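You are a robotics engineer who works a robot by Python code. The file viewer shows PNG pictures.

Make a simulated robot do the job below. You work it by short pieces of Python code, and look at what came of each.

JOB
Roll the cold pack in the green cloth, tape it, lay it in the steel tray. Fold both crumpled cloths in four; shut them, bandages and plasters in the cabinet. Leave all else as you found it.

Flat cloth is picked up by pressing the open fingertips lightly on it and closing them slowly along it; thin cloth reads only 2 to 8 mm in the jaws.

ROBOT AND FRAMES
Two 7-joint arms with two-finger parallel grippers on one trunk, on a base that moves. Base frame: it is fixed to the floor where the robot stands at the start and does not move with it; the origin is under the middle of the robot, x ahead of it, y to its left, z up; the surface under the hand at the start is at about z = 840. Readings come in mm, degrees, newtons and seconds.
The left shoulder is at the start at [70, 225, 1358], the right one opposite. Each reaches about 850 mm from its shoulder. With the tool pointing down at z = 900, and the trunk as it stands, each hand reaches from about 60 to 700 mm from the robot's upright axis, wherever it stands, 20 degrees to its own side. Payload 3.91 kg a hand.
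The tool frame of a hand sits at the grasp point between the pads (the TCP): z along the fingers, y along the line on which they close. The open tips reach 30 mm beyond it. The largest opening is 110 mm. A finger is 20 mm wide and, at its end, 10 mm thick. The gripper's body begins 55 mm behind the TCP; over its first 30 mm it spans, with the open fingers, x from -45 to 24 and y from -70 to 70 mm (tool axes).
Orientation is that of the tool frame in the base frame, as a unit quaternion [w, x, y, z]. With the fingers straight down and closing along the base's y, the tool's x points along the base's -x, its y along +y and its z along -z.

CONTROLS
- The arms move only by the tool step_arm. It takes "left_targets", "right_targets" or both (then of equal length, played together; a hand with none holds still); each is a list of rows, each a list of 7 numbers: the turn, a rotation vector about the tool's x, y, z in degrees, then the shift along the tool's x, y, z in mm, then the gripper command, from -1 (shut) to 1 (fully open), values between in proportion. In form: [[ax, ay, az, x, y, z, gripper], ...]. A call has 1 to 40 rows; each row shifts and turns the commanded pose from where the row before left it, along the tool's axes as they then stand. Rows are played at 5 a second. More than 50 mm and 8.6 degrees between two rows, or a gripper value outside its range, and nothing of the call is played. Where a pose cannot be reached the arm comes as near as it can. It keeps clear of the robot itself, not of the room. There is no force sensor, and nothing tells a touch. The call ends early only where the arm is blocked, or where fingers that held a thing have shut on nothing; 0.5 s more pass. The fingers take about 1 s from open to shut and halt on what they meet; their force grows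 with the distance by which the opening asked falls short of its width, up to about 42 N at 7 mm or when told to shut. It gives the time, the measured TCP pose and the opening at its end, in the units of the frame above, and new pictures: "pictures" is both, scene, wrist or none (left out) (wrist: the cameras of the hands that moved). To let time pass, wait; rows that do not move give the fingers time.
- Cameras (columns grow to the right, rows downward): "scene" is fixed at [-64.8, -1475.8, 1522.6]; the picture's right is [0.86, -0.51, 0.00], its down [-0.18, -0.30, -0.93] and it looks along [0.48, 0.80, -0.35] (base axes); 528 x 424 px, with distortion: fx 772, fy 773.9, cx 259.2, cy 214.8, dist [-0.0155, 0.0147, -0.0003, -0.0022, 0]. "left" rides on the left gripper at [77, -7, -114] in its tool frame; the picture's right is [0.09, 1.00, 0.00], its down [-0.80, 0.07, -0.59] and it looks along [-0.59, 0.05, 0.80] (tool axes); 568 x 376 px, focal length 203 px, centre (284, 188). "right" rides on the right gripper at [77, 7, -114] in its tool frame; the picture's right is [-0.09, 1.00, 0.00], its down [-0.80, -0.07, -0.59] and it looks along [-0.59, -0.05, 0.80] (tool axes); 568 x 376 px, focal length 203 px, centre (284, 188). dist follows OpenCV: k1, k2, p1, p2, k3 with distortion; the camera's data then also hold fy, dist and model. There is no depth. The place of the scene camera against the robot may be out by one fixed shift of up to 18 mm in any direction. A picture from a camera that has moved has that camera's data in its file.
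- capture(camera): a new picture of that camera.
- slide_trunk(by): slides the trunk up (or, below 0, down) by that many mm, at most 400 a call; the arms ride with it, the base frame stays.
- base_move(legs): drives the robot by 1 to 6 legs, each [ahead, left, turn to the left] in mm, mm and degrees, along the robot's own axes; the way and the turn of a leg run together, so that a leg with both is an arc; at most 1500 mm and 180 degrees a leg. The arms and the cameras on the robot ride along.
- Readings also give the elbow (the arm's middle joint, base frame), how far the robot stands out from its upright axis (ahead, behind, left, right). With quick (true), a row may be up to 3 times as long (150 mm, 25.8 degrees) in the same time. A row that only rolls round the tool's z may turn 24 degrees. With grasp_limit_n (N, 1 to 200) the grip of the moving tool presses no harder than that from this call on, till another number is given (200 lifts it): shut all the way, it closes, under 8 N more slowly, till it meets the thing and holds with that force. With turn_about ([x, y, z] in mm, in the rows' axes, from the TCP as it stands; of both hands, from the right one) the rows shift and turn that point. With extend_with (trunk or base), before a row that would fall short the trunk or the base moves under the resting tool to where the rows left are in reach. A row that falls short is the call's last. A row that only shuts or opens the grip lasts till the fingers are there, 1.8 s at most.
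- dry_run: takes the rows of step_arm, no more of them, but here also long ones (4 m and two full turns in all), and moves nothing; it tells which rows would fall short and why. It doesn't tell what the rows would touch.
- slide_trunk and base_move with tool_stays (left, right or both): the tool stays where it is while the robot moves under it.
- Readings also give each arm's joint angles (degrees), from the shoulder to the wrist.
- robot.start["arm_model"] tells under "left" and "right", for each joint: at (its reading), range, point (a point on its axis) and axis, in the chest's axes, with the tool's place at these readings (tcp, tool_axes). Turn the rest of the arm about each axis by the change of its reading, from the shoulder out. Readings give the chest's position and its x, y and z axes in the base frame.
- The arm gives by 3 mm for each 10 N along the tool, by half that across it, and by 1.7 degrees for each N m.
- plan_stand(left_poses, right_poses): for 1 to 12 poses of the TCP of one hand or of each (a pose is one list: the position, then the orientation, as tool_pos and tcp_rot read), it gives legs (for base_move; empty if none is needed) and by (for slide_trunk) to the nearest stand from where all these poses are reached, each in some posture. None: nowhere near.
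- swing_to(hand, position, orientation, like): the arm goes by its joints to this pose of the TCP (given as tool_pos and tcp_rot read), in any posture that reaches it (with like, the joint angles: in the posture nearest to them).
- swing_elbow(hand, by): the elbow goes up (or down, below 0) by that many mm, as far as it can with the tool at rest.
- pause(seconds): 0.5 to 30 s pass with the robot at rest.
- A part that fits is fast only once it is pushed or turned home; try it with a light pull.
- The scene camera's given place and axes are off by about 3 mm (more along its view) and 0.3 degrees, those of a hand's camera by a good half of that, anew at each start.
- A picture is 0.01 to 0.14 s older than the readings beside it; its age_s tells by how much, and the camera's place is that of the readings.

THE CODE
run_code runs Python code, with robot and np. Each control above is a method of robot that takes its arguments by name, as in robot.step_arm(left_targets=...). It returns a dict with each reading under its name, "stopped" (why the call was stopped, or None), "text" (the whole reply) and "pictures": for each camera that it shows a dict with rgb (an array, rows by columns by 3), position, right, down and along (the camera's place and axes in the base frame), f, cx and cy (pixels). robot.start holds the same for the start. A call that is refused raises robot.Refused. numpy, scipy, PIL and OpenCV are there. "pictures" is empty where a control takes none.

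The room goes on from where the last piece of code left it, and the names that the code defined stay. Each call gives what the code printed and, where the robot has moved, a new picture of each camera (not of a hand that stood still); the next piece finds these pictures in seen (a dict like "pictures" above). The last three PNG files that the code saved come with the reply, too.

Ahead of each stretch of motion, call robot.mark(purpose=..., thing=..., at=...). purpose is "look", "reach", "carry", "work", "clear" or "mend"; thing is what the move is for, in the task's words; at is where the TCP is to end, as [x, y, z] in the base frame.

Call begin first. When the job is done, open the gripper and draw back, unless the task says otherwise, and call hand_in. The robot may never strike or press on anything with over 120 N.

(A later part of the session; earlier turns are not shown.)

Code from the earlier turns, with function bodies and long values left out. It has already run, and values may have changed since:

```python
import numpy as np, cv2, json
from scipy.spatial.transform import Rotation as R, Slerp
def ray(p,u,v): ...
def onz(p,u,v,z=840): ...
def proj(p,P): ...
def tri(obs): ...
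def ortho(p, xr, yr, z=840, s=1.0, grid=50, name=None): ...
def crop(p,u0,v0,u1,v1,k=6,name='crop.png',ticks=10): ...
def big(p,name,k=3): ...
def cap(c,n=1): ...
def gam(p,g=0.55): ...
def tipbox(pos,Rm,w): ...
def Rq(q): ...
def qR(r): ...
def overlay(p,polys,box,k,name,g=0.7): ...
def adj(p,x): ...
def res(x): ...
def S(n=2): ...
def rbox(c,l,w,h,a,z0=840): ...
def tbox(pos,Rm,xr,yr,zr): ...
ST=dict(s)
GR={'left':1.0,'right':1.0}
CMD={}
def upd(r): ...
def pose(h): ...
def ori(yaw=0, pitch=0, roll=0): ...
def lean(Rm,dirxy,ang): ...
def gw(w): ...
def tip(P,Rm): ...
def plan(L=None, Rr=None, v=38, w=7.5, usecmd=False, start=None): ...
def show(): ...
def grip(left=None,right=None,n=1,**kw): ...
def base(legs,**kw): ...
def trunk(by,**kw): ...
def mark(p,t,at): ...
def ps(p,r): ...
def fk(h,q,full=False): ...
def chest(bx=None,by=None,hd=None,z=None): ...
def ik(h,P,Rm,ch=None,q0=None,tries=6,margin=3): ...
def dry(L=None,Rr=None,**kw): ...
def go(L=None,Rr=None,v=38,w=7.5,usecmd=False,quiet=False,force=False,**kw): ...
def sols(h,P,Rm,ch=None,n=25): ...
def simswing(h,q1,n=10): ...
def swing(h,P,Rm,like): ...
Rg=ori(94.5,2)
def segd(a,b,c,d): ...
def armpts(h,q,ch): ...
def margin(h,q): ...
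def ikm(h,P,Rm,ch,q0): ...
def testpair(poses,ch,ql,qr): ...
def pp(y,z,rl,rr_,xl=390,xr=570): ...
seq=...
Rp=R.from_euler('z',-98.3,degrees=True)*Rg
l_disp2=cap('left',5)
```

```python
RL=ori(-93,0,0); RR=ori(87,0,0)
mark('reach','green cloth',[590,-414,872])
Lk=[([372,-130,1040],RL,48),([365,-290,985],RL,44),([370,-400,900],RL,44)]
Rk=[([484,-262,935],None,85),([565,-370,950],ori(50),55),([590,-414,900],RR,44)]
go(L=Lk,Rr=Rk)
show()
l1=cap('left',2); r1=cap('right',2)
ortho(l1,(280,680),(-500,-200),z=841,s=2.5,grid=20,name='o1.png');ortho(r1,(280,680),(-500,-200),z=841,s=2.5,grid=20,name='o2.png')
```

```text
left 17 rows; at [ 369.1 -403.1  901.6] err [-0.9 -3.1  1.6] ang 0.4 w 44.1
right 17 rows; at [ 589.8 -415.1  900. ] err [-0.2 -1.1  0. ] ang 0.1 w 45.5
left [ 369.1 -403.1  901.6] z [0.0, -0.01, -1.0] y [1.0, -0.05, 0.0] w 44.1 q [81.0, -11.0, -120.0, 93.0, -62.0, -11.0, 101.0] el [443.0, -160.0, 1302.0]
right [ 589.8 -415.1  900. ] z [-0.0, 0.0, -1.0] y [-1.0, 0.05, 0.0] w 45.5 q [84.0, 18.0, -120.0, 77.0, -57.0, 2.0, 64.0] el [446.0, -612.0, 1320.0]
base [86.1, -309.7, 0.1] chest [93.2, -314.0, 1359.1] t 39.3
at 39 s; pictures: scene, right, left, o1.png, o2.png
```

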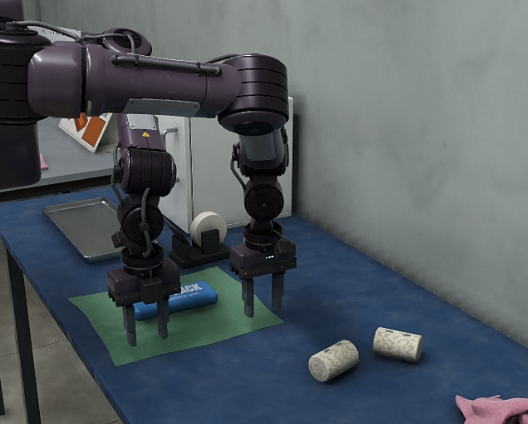

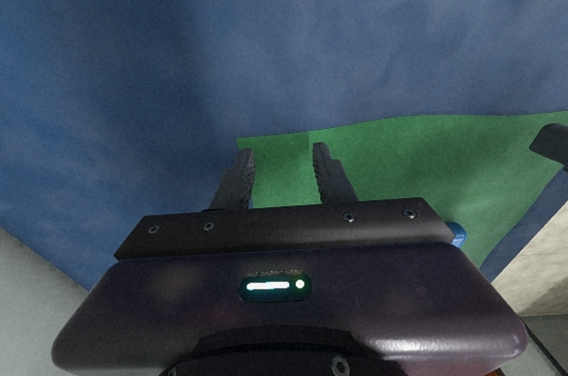

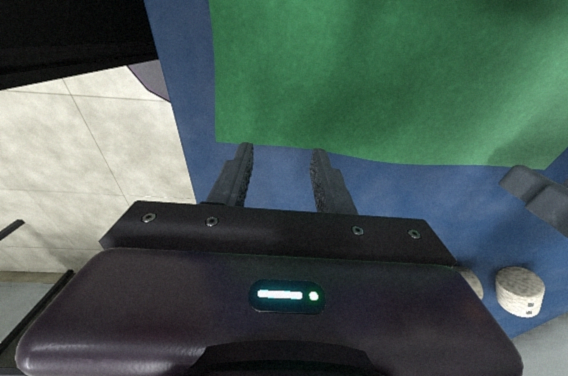

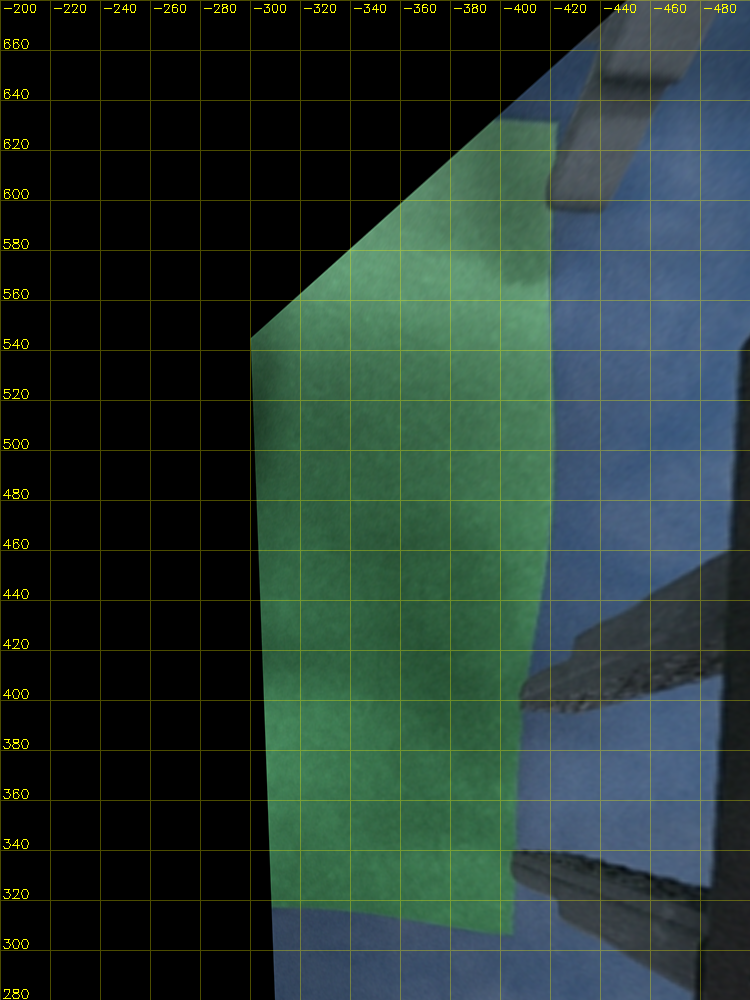

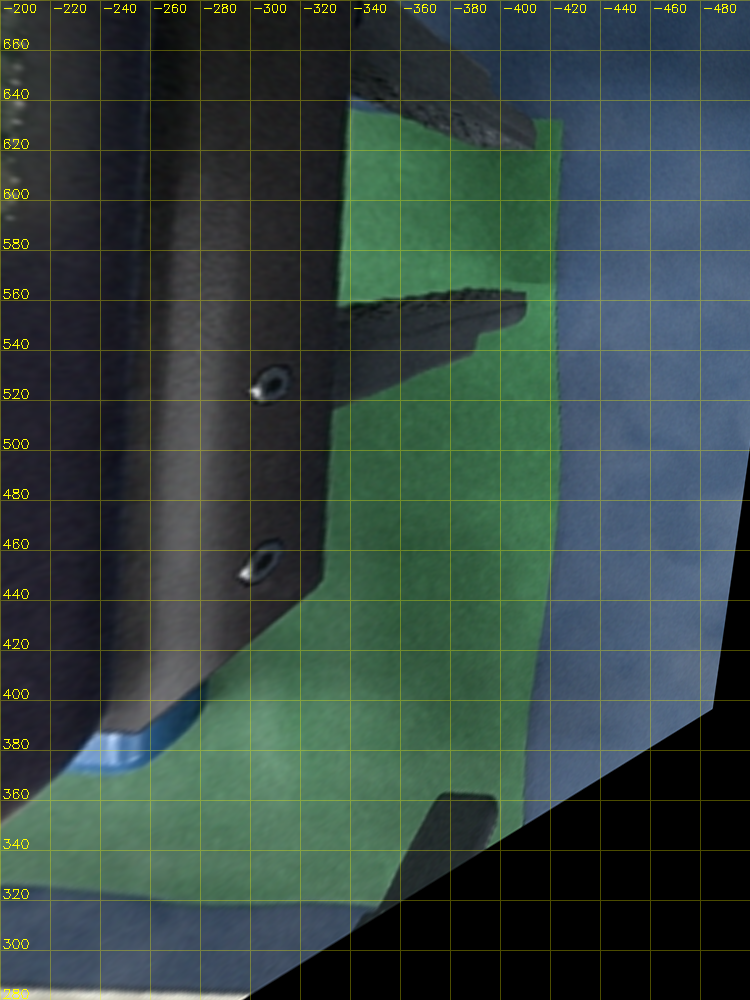

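```python
go(L=[([372,-399,876],RL,44),([372,-399,868],RL,44,5)],Rr=[([588,-412,876],RR,44),([588,-412,868],RR,44,5)],v=20)
show()
```

```text
left 5 rows; at [ 372.  -399.   871.3] err [0.  0.  3.3] ang 0.3 w 44.1
right 5 rows; at [ 587.5 -411.1  871.2] err [-0.5  0.9  3.2] ang 0.2 w 42.7
left [ 372.  -399.   871.3] z [0.0, 0.01, -1.0] y [1.0, -0.05, -0.0] w 44.1 q [75.0, -10.0, -121.0, 88.0, -62.0, -14.0, 95.0] el [436.0, -156.9, 1272.0]
right [ 587.5 -411.1  871.2] z [0.0, 0.0, -1.0] y [-1.0, 0.05, 0.0] w 42.7 q [80.0, 15.0, -121.0, 72.0, -55.0, 1.0, 63.0] el [446.0, -600.0, 1301.0]
base [86.1, -309.7, 0.1] chest [91.2, -313.6, 1359.6] t 40.7
at 41 s; pictures: scene, right, left
```

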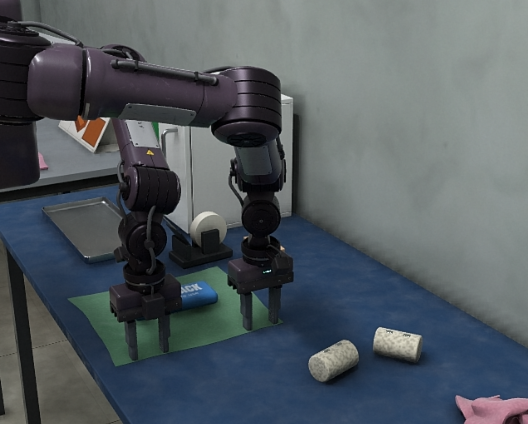

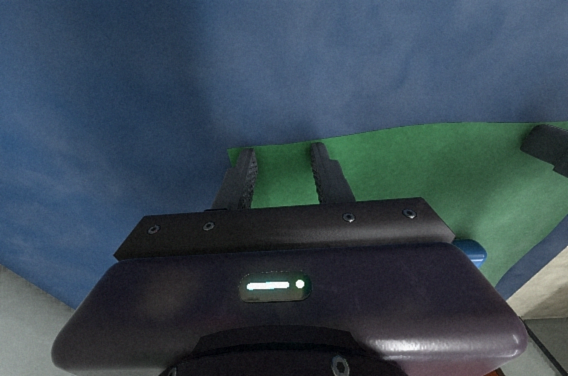

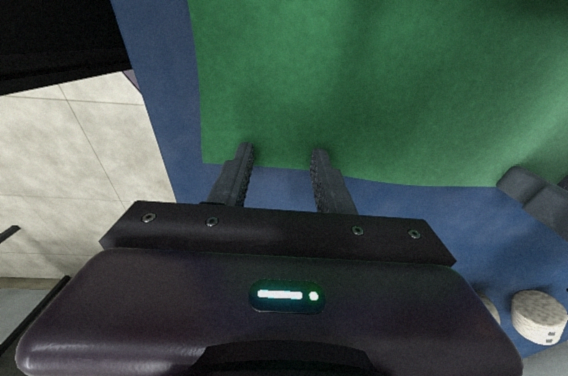

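```python
def raw(rowsd,**kw):
    # rowsd: hand -> list of (base shift, width)
    a={}
    for h,lst in rowsd.items():
        q=pose(h)[1]; a[h+'_targets']=[[0,0,0,*map(float,q.inv().apply(d)),gw(w)] for d,w in lst]; GR[h]=gw(lst[-1][1])
        if h in CMD: CMD[h]=(CMD[h][0]+np.sum([d for d,w in lst],0),CMD[h][1])
    r=upd(robot.step_arm(**a,**kw)); print(r['stopped'],[(h,pose(h)[0],ST[h+'_grip_width']) for h in rowsd]); return r
def closerows(w0,dirv,dz=0,frac=0.5):
    ws=list(np.arange(w0-6.5,11,-6.5))+[0]; out=[]; wp=w0
    for i,w in enumerate(ws):
        out.append((np.array(dirv,float)*(wp-max(w,5))*frac+[0,0,dz if i==0 else 0],w)); wp=w
    return out+[(np.zeros(3),0)]*3
mark('work','green cloth',[570,-411,871])
ax=np.array([np.cos(np.radians(-3)),np.sin(np.radians(-3)),0])
raw({'left':closerows(44,ax,1.6),'right':closerows(44,-ax,1.6)},grasp_limit_n=200)
l1=cap('left',2); r1=cap('right',2)
crop(l1,180,80,400,220,6,'c1.png');crop(r1,180,80,400,220,6,'c2.png'); crop(S(),90,270,300,380,6,'c3.png')
```

```text
None [('left', array([ 391.1, -399.6,  871.3]), 8.0), ('right', array([ 569.5, -410.2,  871.3]), 6.3)]
at 43 s; pictures: scene, right, left, c1.png, c2.png, c3.png
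```

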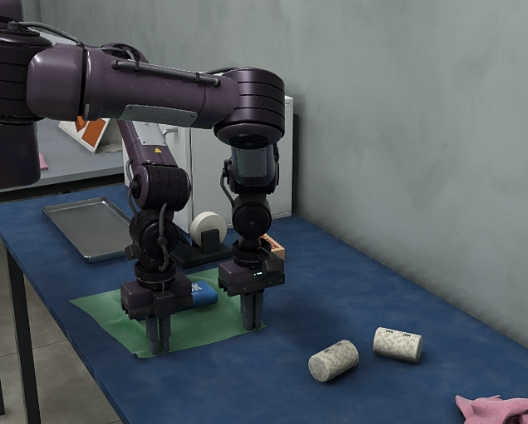

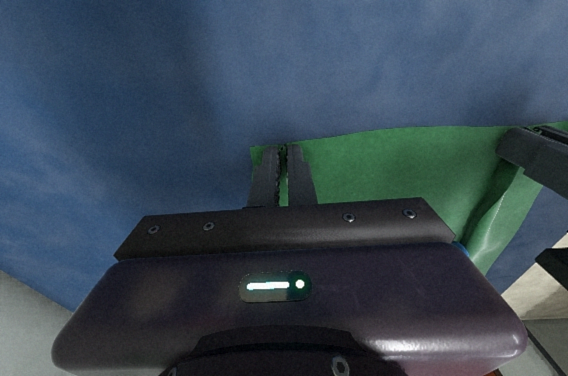

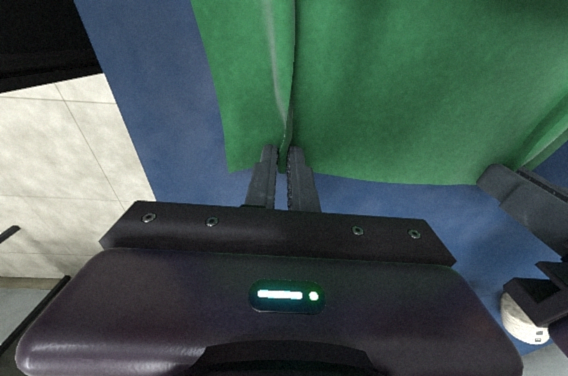

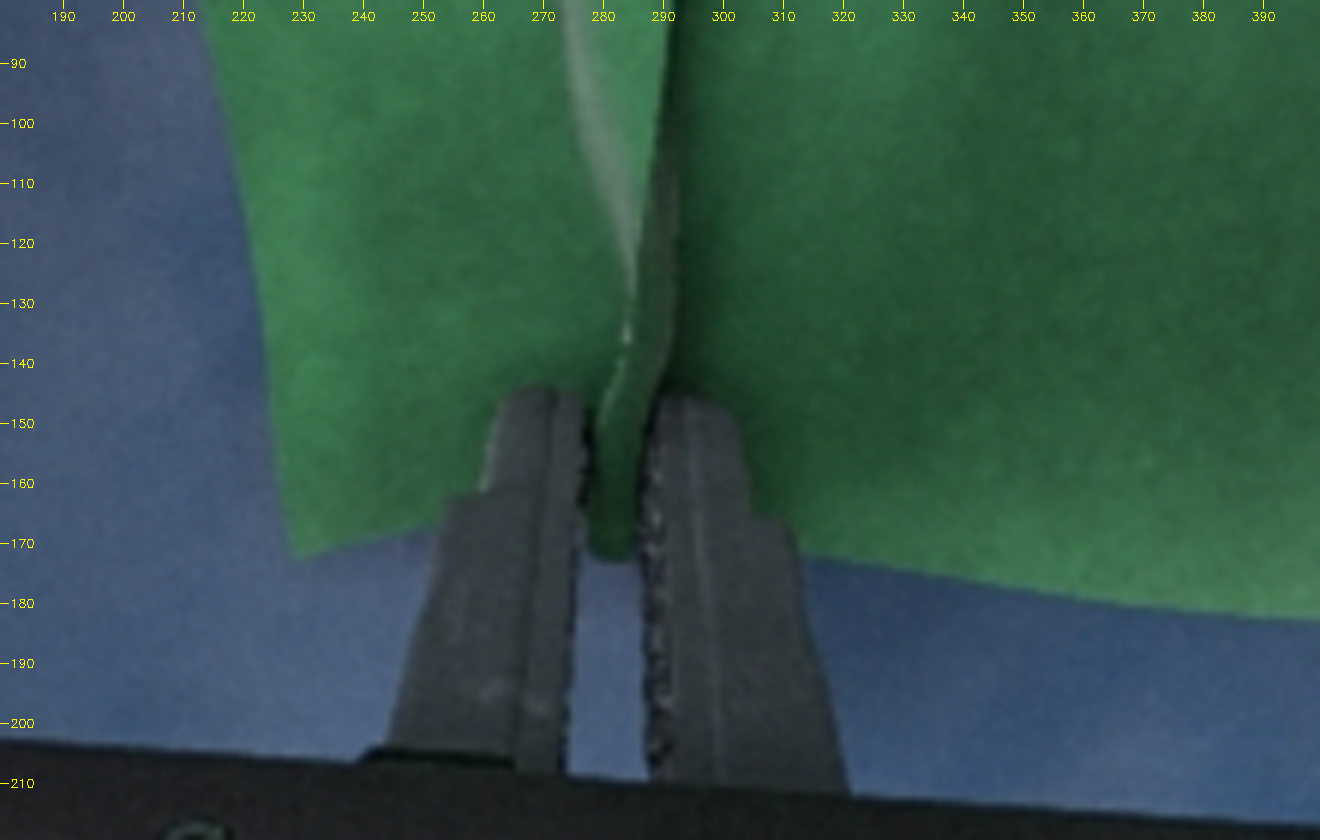

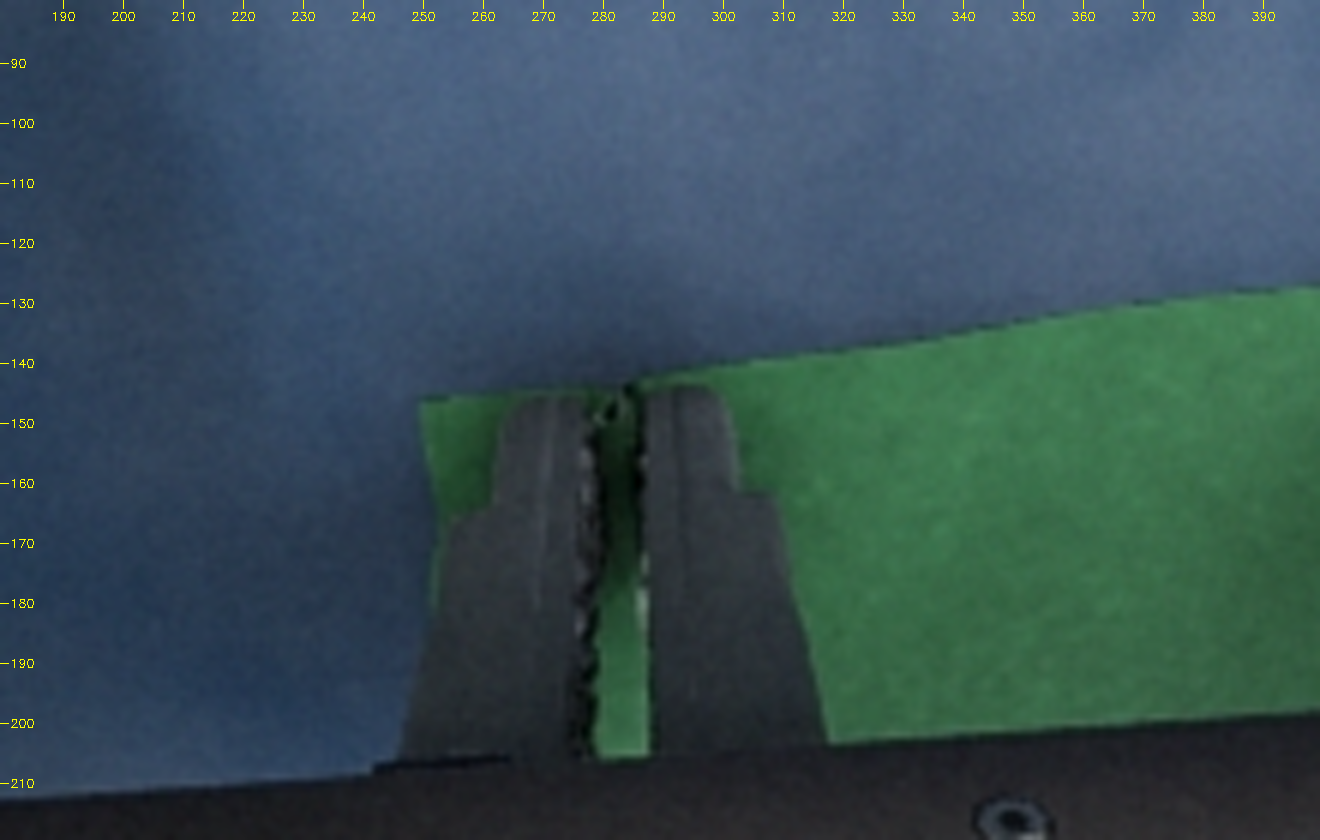

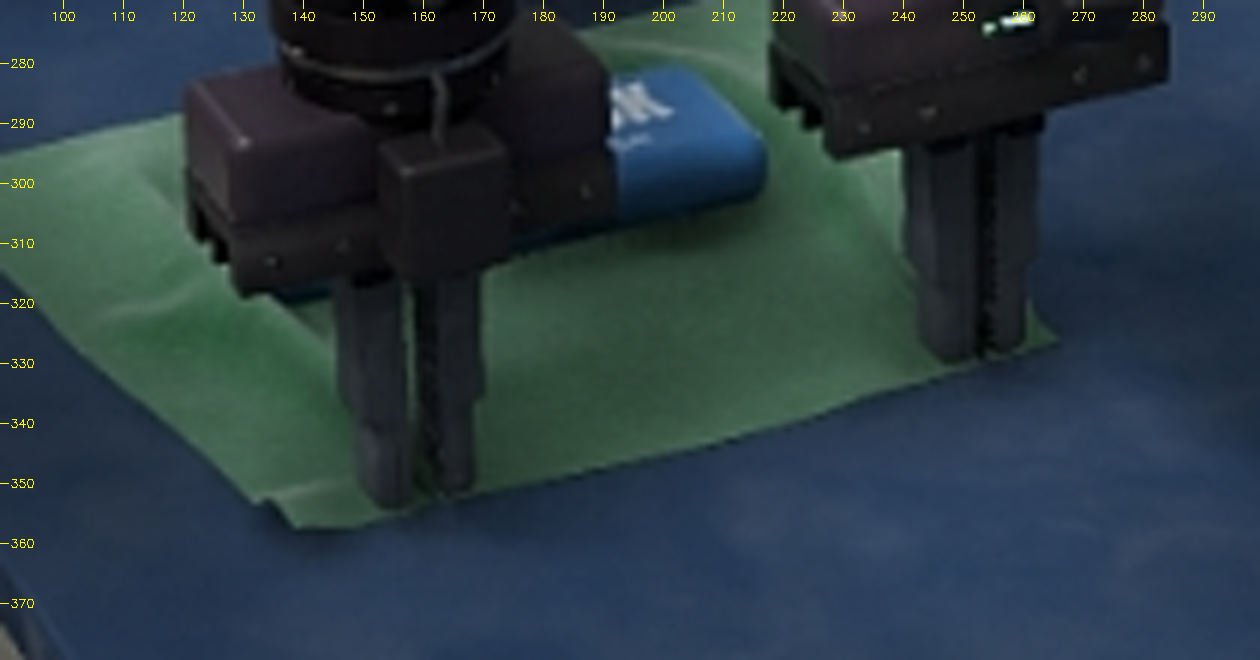

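```python
def flapkeys(x,y0,yaw,pts,rolls):
    ks=[]
    for (dy,z,sp),ro in zip(pts,rolls):
        Rm=ori(yaw,0,ro); ks.append((tip([x+dy*0.06,y0+dy,z],Rm),Rm,None,sp))
    return ks
pts=[(-62,847,15),(-110,848,20),(-92,887,20),(-50,922,20),(-8,932,20),(34,915,20),(56,888,15)]
Lk=flapkeys(395,-343,-93,pts,[0,0,-5,-12,-20,-28,-33])
Rk=flapkeys(571,-354,87,pts,[0,0,0,-2,-4,-6,-8])
if dry(L=Lk,Rr=Rk):
    mark('work','green cloth',Rk[-1][0])
    go(L=Lk,Rr=Rk)
    crop(S(),70,240,320,380,6,'c3.png')
```

```text
17 rows: every row is in reach
left 17 rows; at [ 398.1 -269.   911.4] err [-0.3  1.7 -1.8] ang 0.4 w 7.7
right 17 rows; at [ 573.8 -292.9  915.2] err [-0.6  0.9 -2.5] ang 0.1 w 2.4
at 47 s; pictures: scene, right, left, c3.png
```

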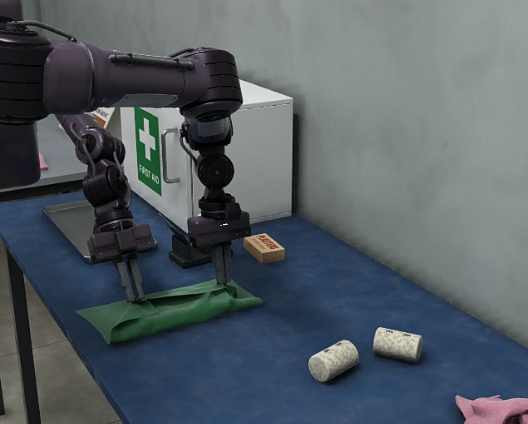

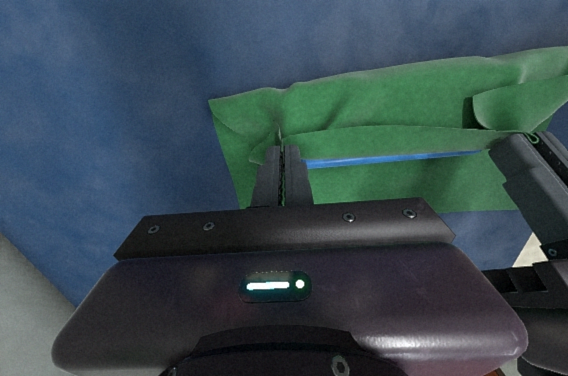

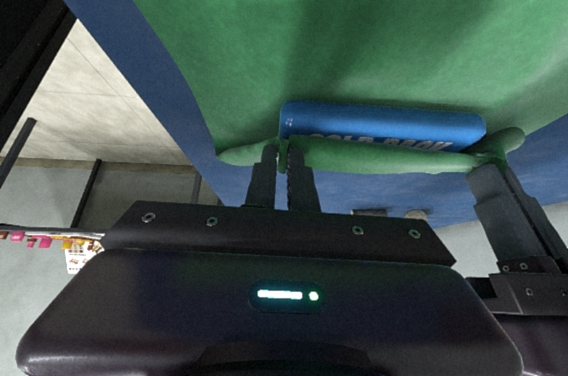

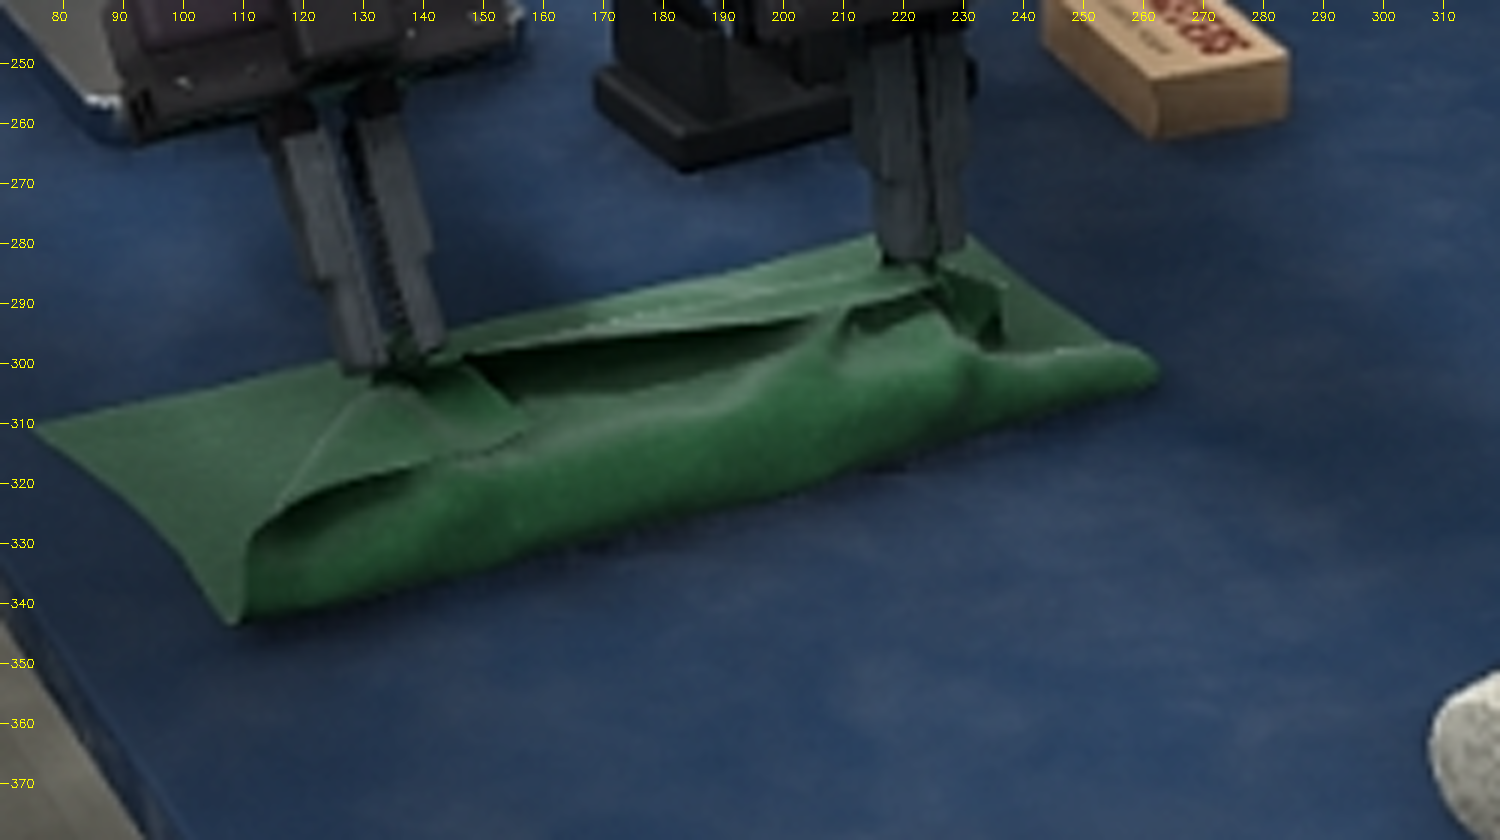

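```python
l1=cap('left',2); r1=cap('right',2); s1=S()
ortho(l1,(280,680),(-450,-150),z=848,s=2.5,grid=20,name='o1.png');ortho(r1,(280,680),(-450,-150),z=862,s=2.5,grid=20,name='o2.png');ortho(s1,(280,680),(-450,-100),z=843,s=2.5,grid=20,name='o3.png')
```

```text
at 47 s; pictures: o1.png, o2.png, o3.png
```

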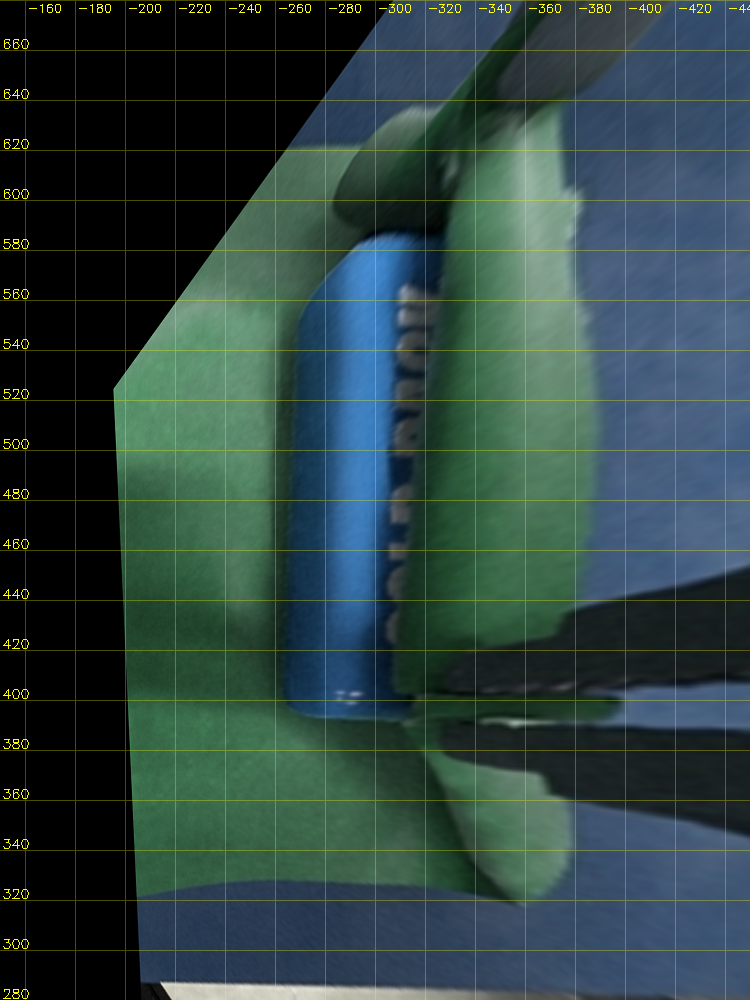

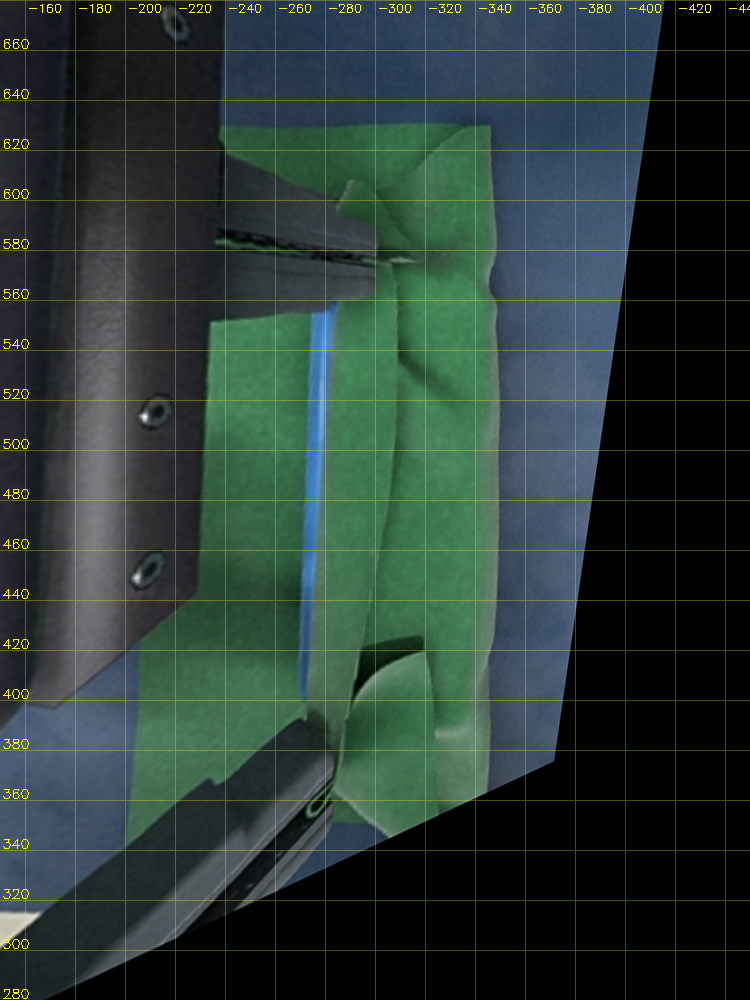

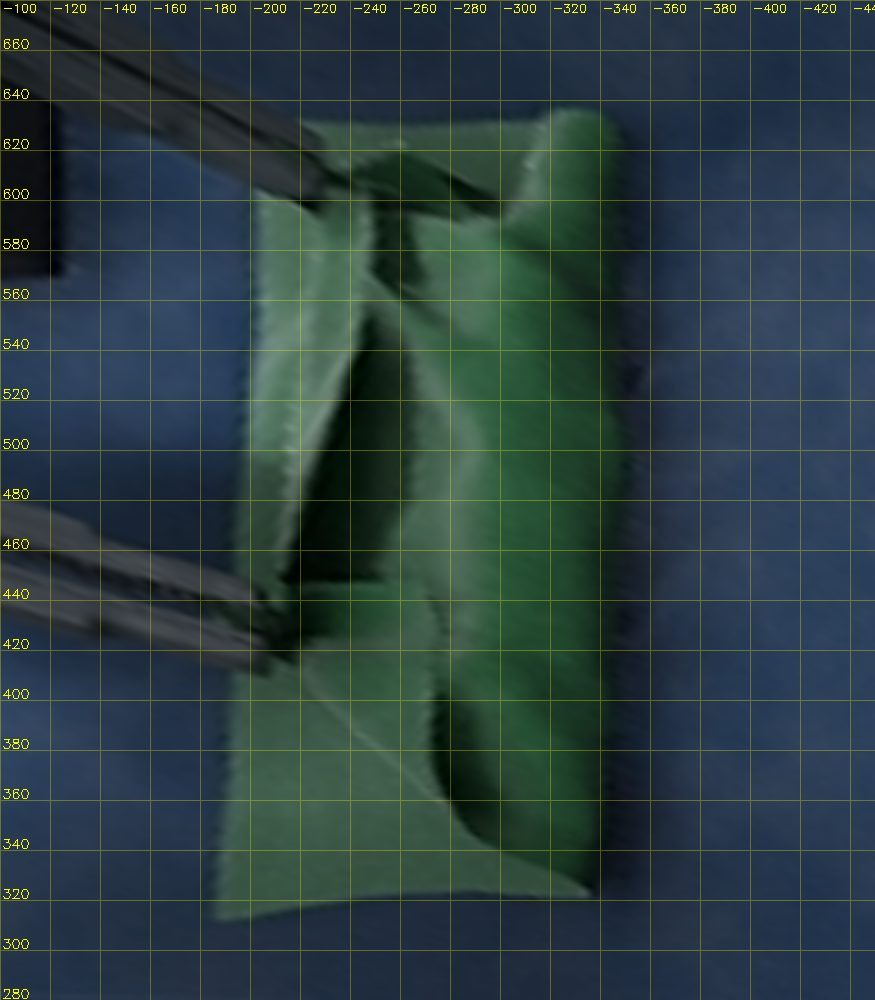

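```python
a=ori(-93,0,-33); b=ori(87,0,-8); a2=ori(-93,0,-20)
Lk=[(tip([397,-279,876],a),a,None,10),(tip([376,-272,874],a),a,46,8),(tip([368,-245,880],a2),a2,46,15),(tip([365,-205,905],ori(-93,0,-5)),ori(-93,0,-5),40,20)]
Rk=[(tip([573,-288,876],b),b,None,10),(tip([594,-281,874],b),b,46,8),(tip([598,-255,880],b),b,46,15),(tip([596,-218,905],ori(87,0,-3)),ori(87,0,-3),40,20)]
if dry(L=Lk,Rr=Rk):
    mark('clear','green cloth',Rk[-1][0])
    go(L=Lk,Rr=Rk)
    l1=cap('left',2); r1=cap('right',2); s1=S()
    crop(s1,70,240,320,380,6,'c3.png')
    ortho(l1,(280,680),(-400,-120),z=841,s=2.5,grid=20,name='o1.png');ortho(r1,(280,680),(-400,-120),z=841,s=2.5,grid=20,name='o2.png')
```

```text
10 rows: right hand would fall short: row 8 (row 8: the arm would meet the robot's body; short by 14.0 mm and 1.0 degrees; another posture of the arm reaches the last pose; with extend_with the robot looks for a place from which the rows are in reach)
at 47 s; pictures: scene
```

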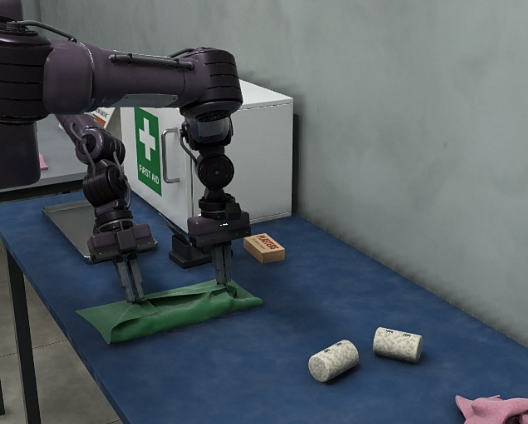

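```python
b2=ori(87,0,0); b3=ori(87,0,8)
Rk=[(tip([573,-288,876],b),b,None,10),(tip([594,-281,874],b),b,46,8),(tip([598,-255,880],b2),b2,46,15),(tip([596,-222,905],b3),b3,40,20)]
if dry(L=Lk,Rr=Rk):
    mark('clear','green cloth',Rk[-1][0])
    go(L=Lk,Rr=Rk)
    l1=cap('left',2); r1=cap('right',2); s1=S()
    crop(s1,70,240,320,380,6,'c3.png')
    ortho(l1,(280,680),(-400,-120),z=841,s=2.5,grid=20,name='o1.png');ortho(r1,(280,680),(-400,-120),z=841,s=2.5,grid=20,name='o2.png'); show()
```

```text
10 rows: every row is in reach
left 10 rows; at [ 365.  -202.2  935.4] err [0.  0.2 0.5] ang 0.1 w 40.2
right 10 rows; at [ 596.3 -227.2  934.1] err [ 0.3 -1.  -0.6] ang 0.3 w 38.8
left [ 365.  -202.2  935.4] z [-0.0, -0.09, -1.0] y [1.0, -0.05, 0.0] w 40.2 q [79.0, 39.0, -116.0, 126.0, -61.0, -26.0, 78.0] el [394.0, 88.0, 1302.0]
right [ 596.3 -227.2  934.1] z [-0.0, 0.14, -0.99] y [-1.0, 0.05, 0.01] w 38.8 q [82.0, -6.0, -114.0, 58.0, -59.0, 8.0, 70.0] el [450.0, -488.0, 1310.0]
base [86.1, -309.7, 0.1] chest [93.0, -311.0, 1358.9] t 50.4
at 50 s; pictures: scene, right, left, c3.png, o1.png, o2.png
```

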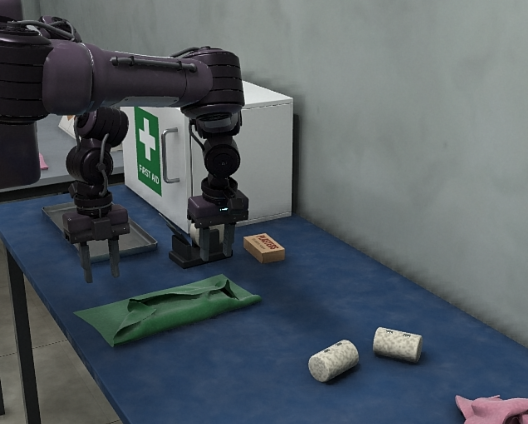

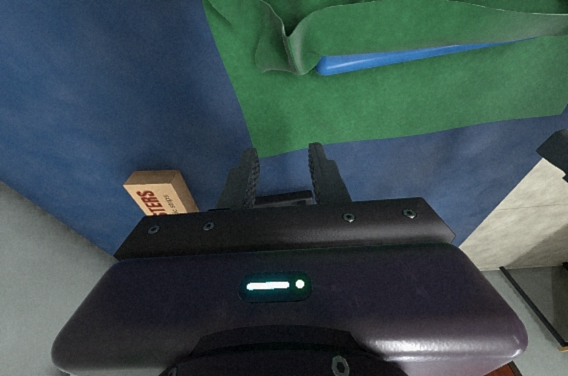

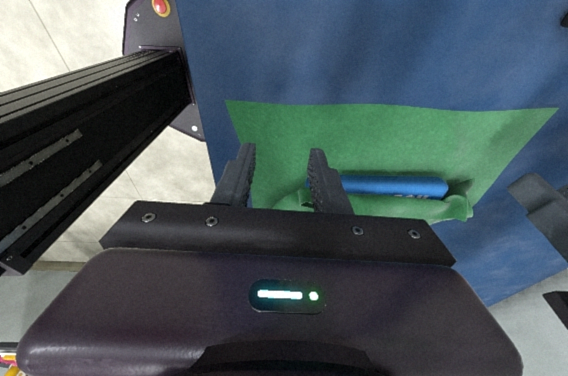

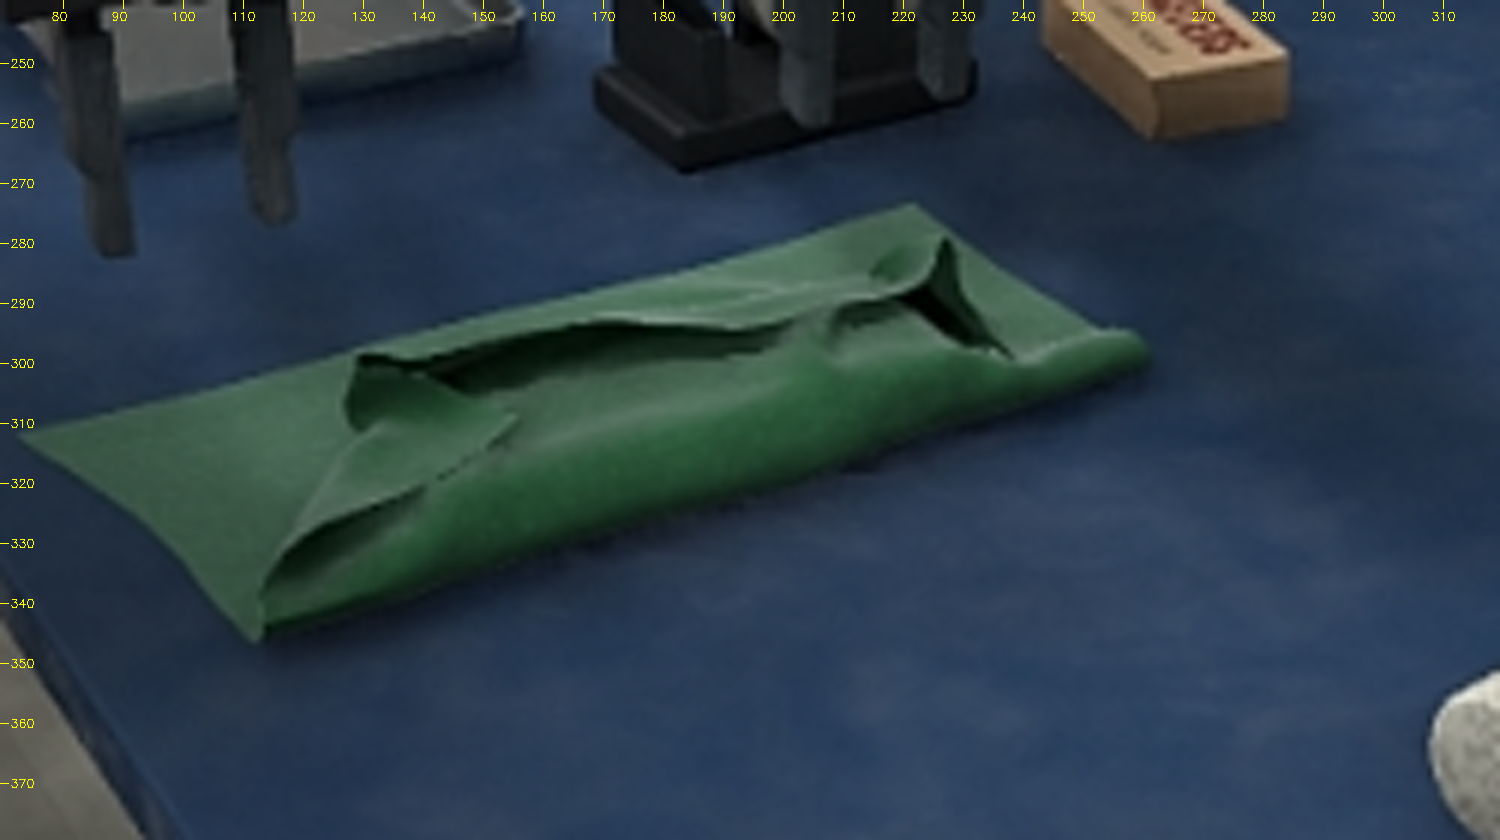

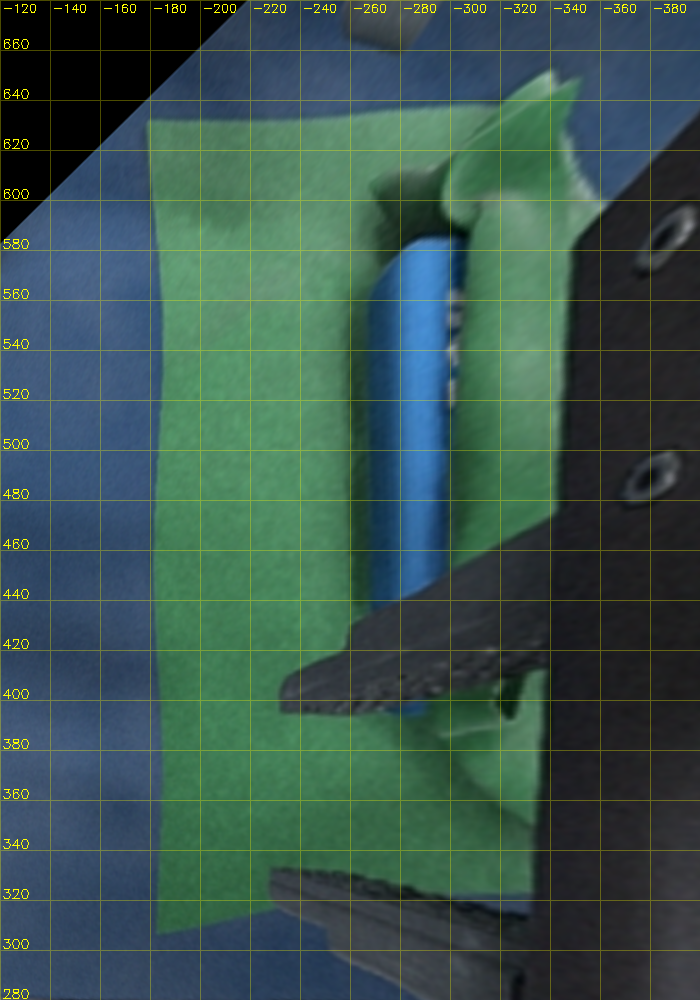

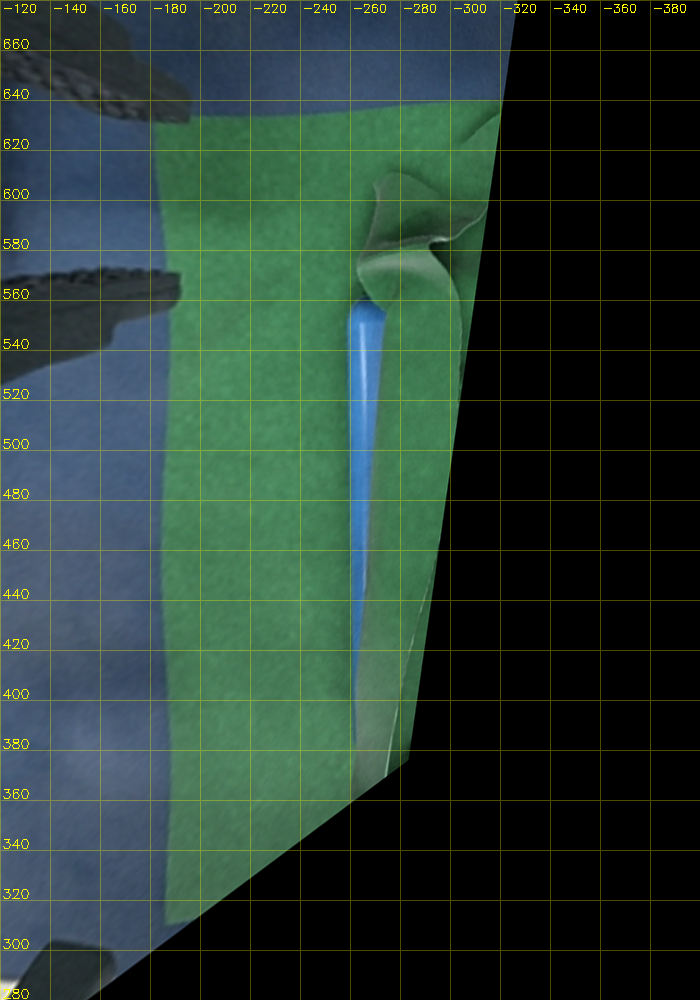

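```python
l1=cap('left',4); r1=cap('right',4); s1=S(6)
crop(gam(r1,.7),190,0,568,170,4,'c1.png');crop(gam(l1,.7),220,90,568,240,4,'c2.png');crop(gam(s1,.7),100,268,270,352,9,'c3.png')
```

```text
at 50 s; pictures: c1.png, c2.png, c3.png
```

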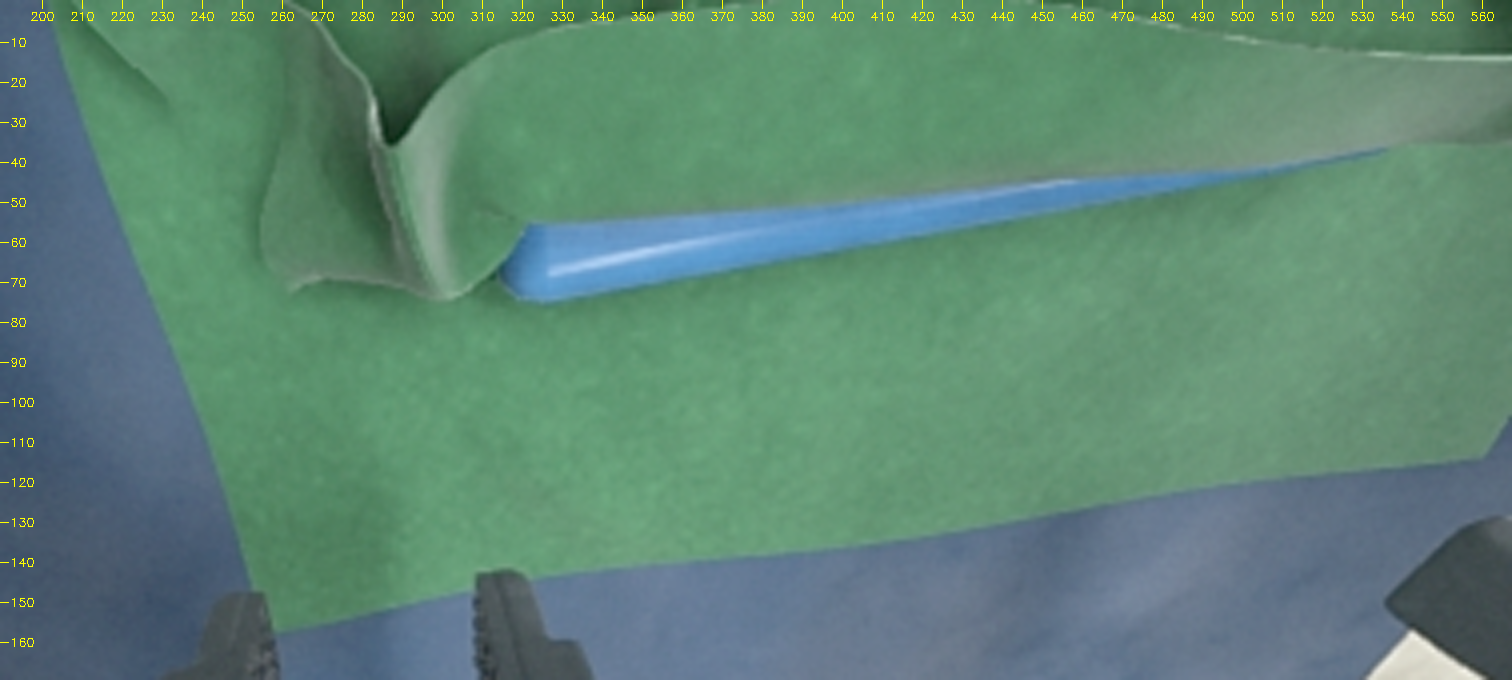

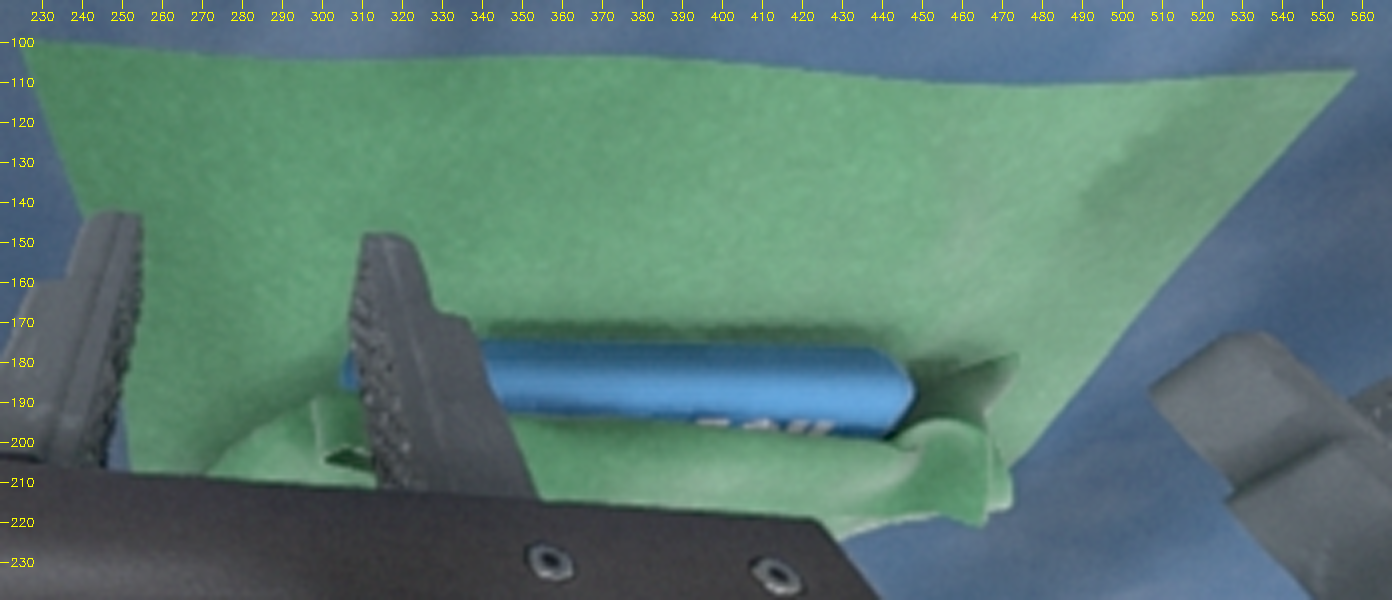

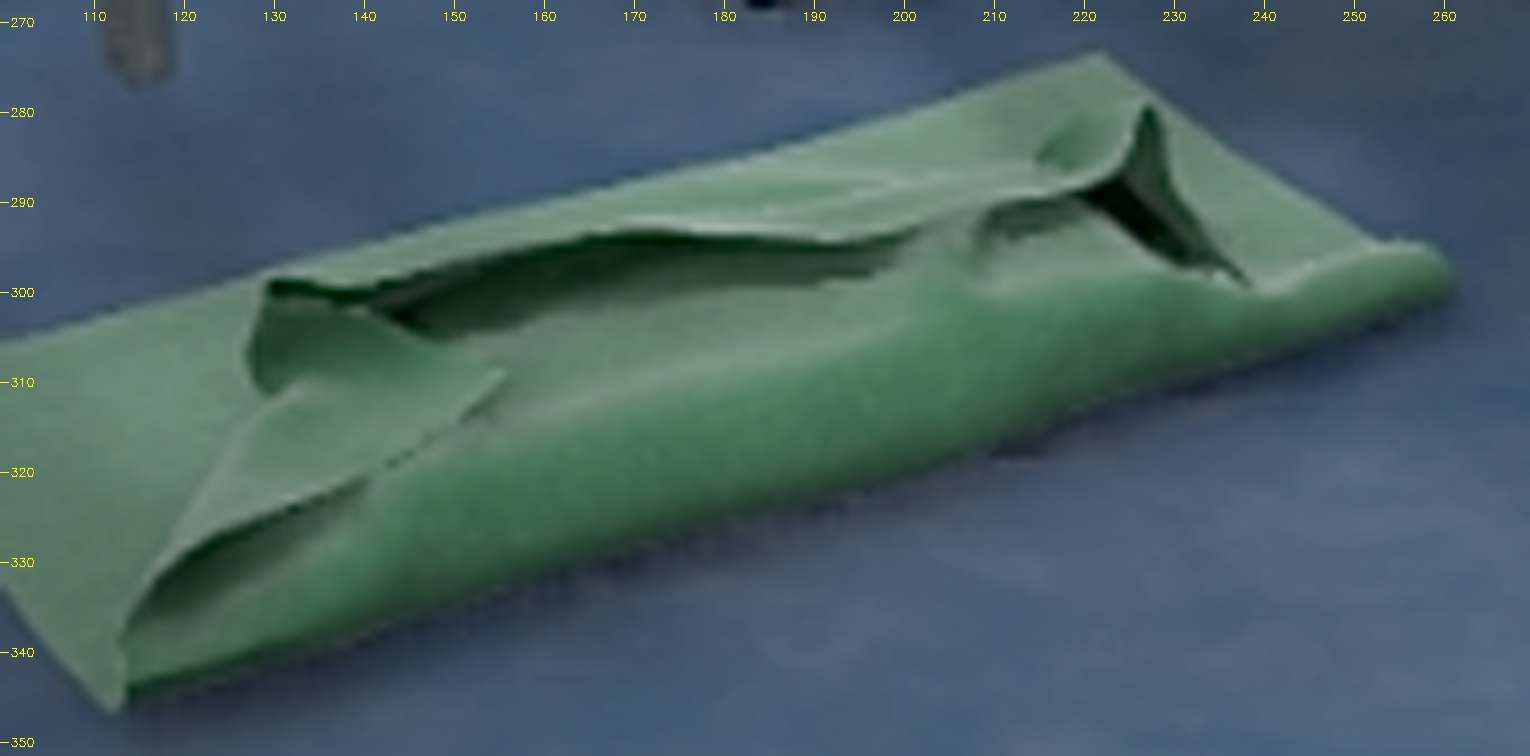

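```python
for uv in[(155,309),(238,299),(227,279.5),(130,299),(172,293),(194,294.5),(113,346)]:
    print(uv,[onz(s1,*uv,z) for z in(850,870,885)])
print(tri([(s1,227,279.5),(r1,287,35)]))
print(tri([(s1,227,279.5),(l1,466,221)]))
a=ori(-93,0,-8); b=ori(87,0,0); b3=ori(87,0,6)
def T(p,Rm,w=None,sp=None): return (tip(p,Rm),Rm,w,sp)
Lk=[T([420,-310,915],a,12),T([440,-341,895],a,12,25),T([438,-341,871],a,12,12),T([415,-300,871],a,12,14),T([385,-262,868],a,12,14),T([362,-232,852],a,12,14),T([352,-205,885],ori(-93),40,25)]
Rk=[T([585,-310,915],b,40),T([578,-341,895],b,40,25),T([576,-341,871],b,40,12),T([576,-300,871],b,40,14),T([580,-262,868],b,44,14),T([586,-236,853],b3,50,14),T([596,-215,885],b3,40,25)]
dry(L=Lk,Rr=Rk)
```

```text
(155, 309) [array([ 439. , -272.7,  850. ]), array([ 424.4, -308.2,  870. ]), array([ 413.4, -334.9,  885. ])]
(238, 299) [array([ 591.9, -319. ,  850. ]), array([ 572.7, -353.2,  870. ]), array([ 558.3, -378.8,  885. ])]
(227, 279.5) [array([ 615.7, -232.2,  850. ]), array([ 595.8, -269. ,  870. ]), array([ 580.9, -296.5,  885. ])]
(130, 299) [array([ 414.8, -209.6,  850. ]), array([ 400.9, -247. ,  870. ]), array([ 390.4, -275. ,  885. ])]
(172, 293) [array([ 494.7, -228.8,  850. ]), array([ 478.4, -265.6,  870. ]), array([ 466.1, -293.3,  885. ])]
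(194, 294.5) [array([ 528.4, -257.3,  850. ]), array([ 511.1, -293.3,  870. ]), array([ 498.1, -320.3,  885. ])]
(113, 346) [array([ 322.4, -359.2,  850. ]), array([ 311.1, -392.2,  870. ]), array([ 302.7, -416.9,  885. ])]
(array([ 581.7, -297.4,  885.1]), [array([0.6, 0. ]), array([1.6, 0.9])])
(array([ 581.9, -296.5,  886.4]), [array([ 0.4, -0.8]), array([-1.7, -0.8])])
20 rows: every row is in reach
at 50 s; pictures: scene
```

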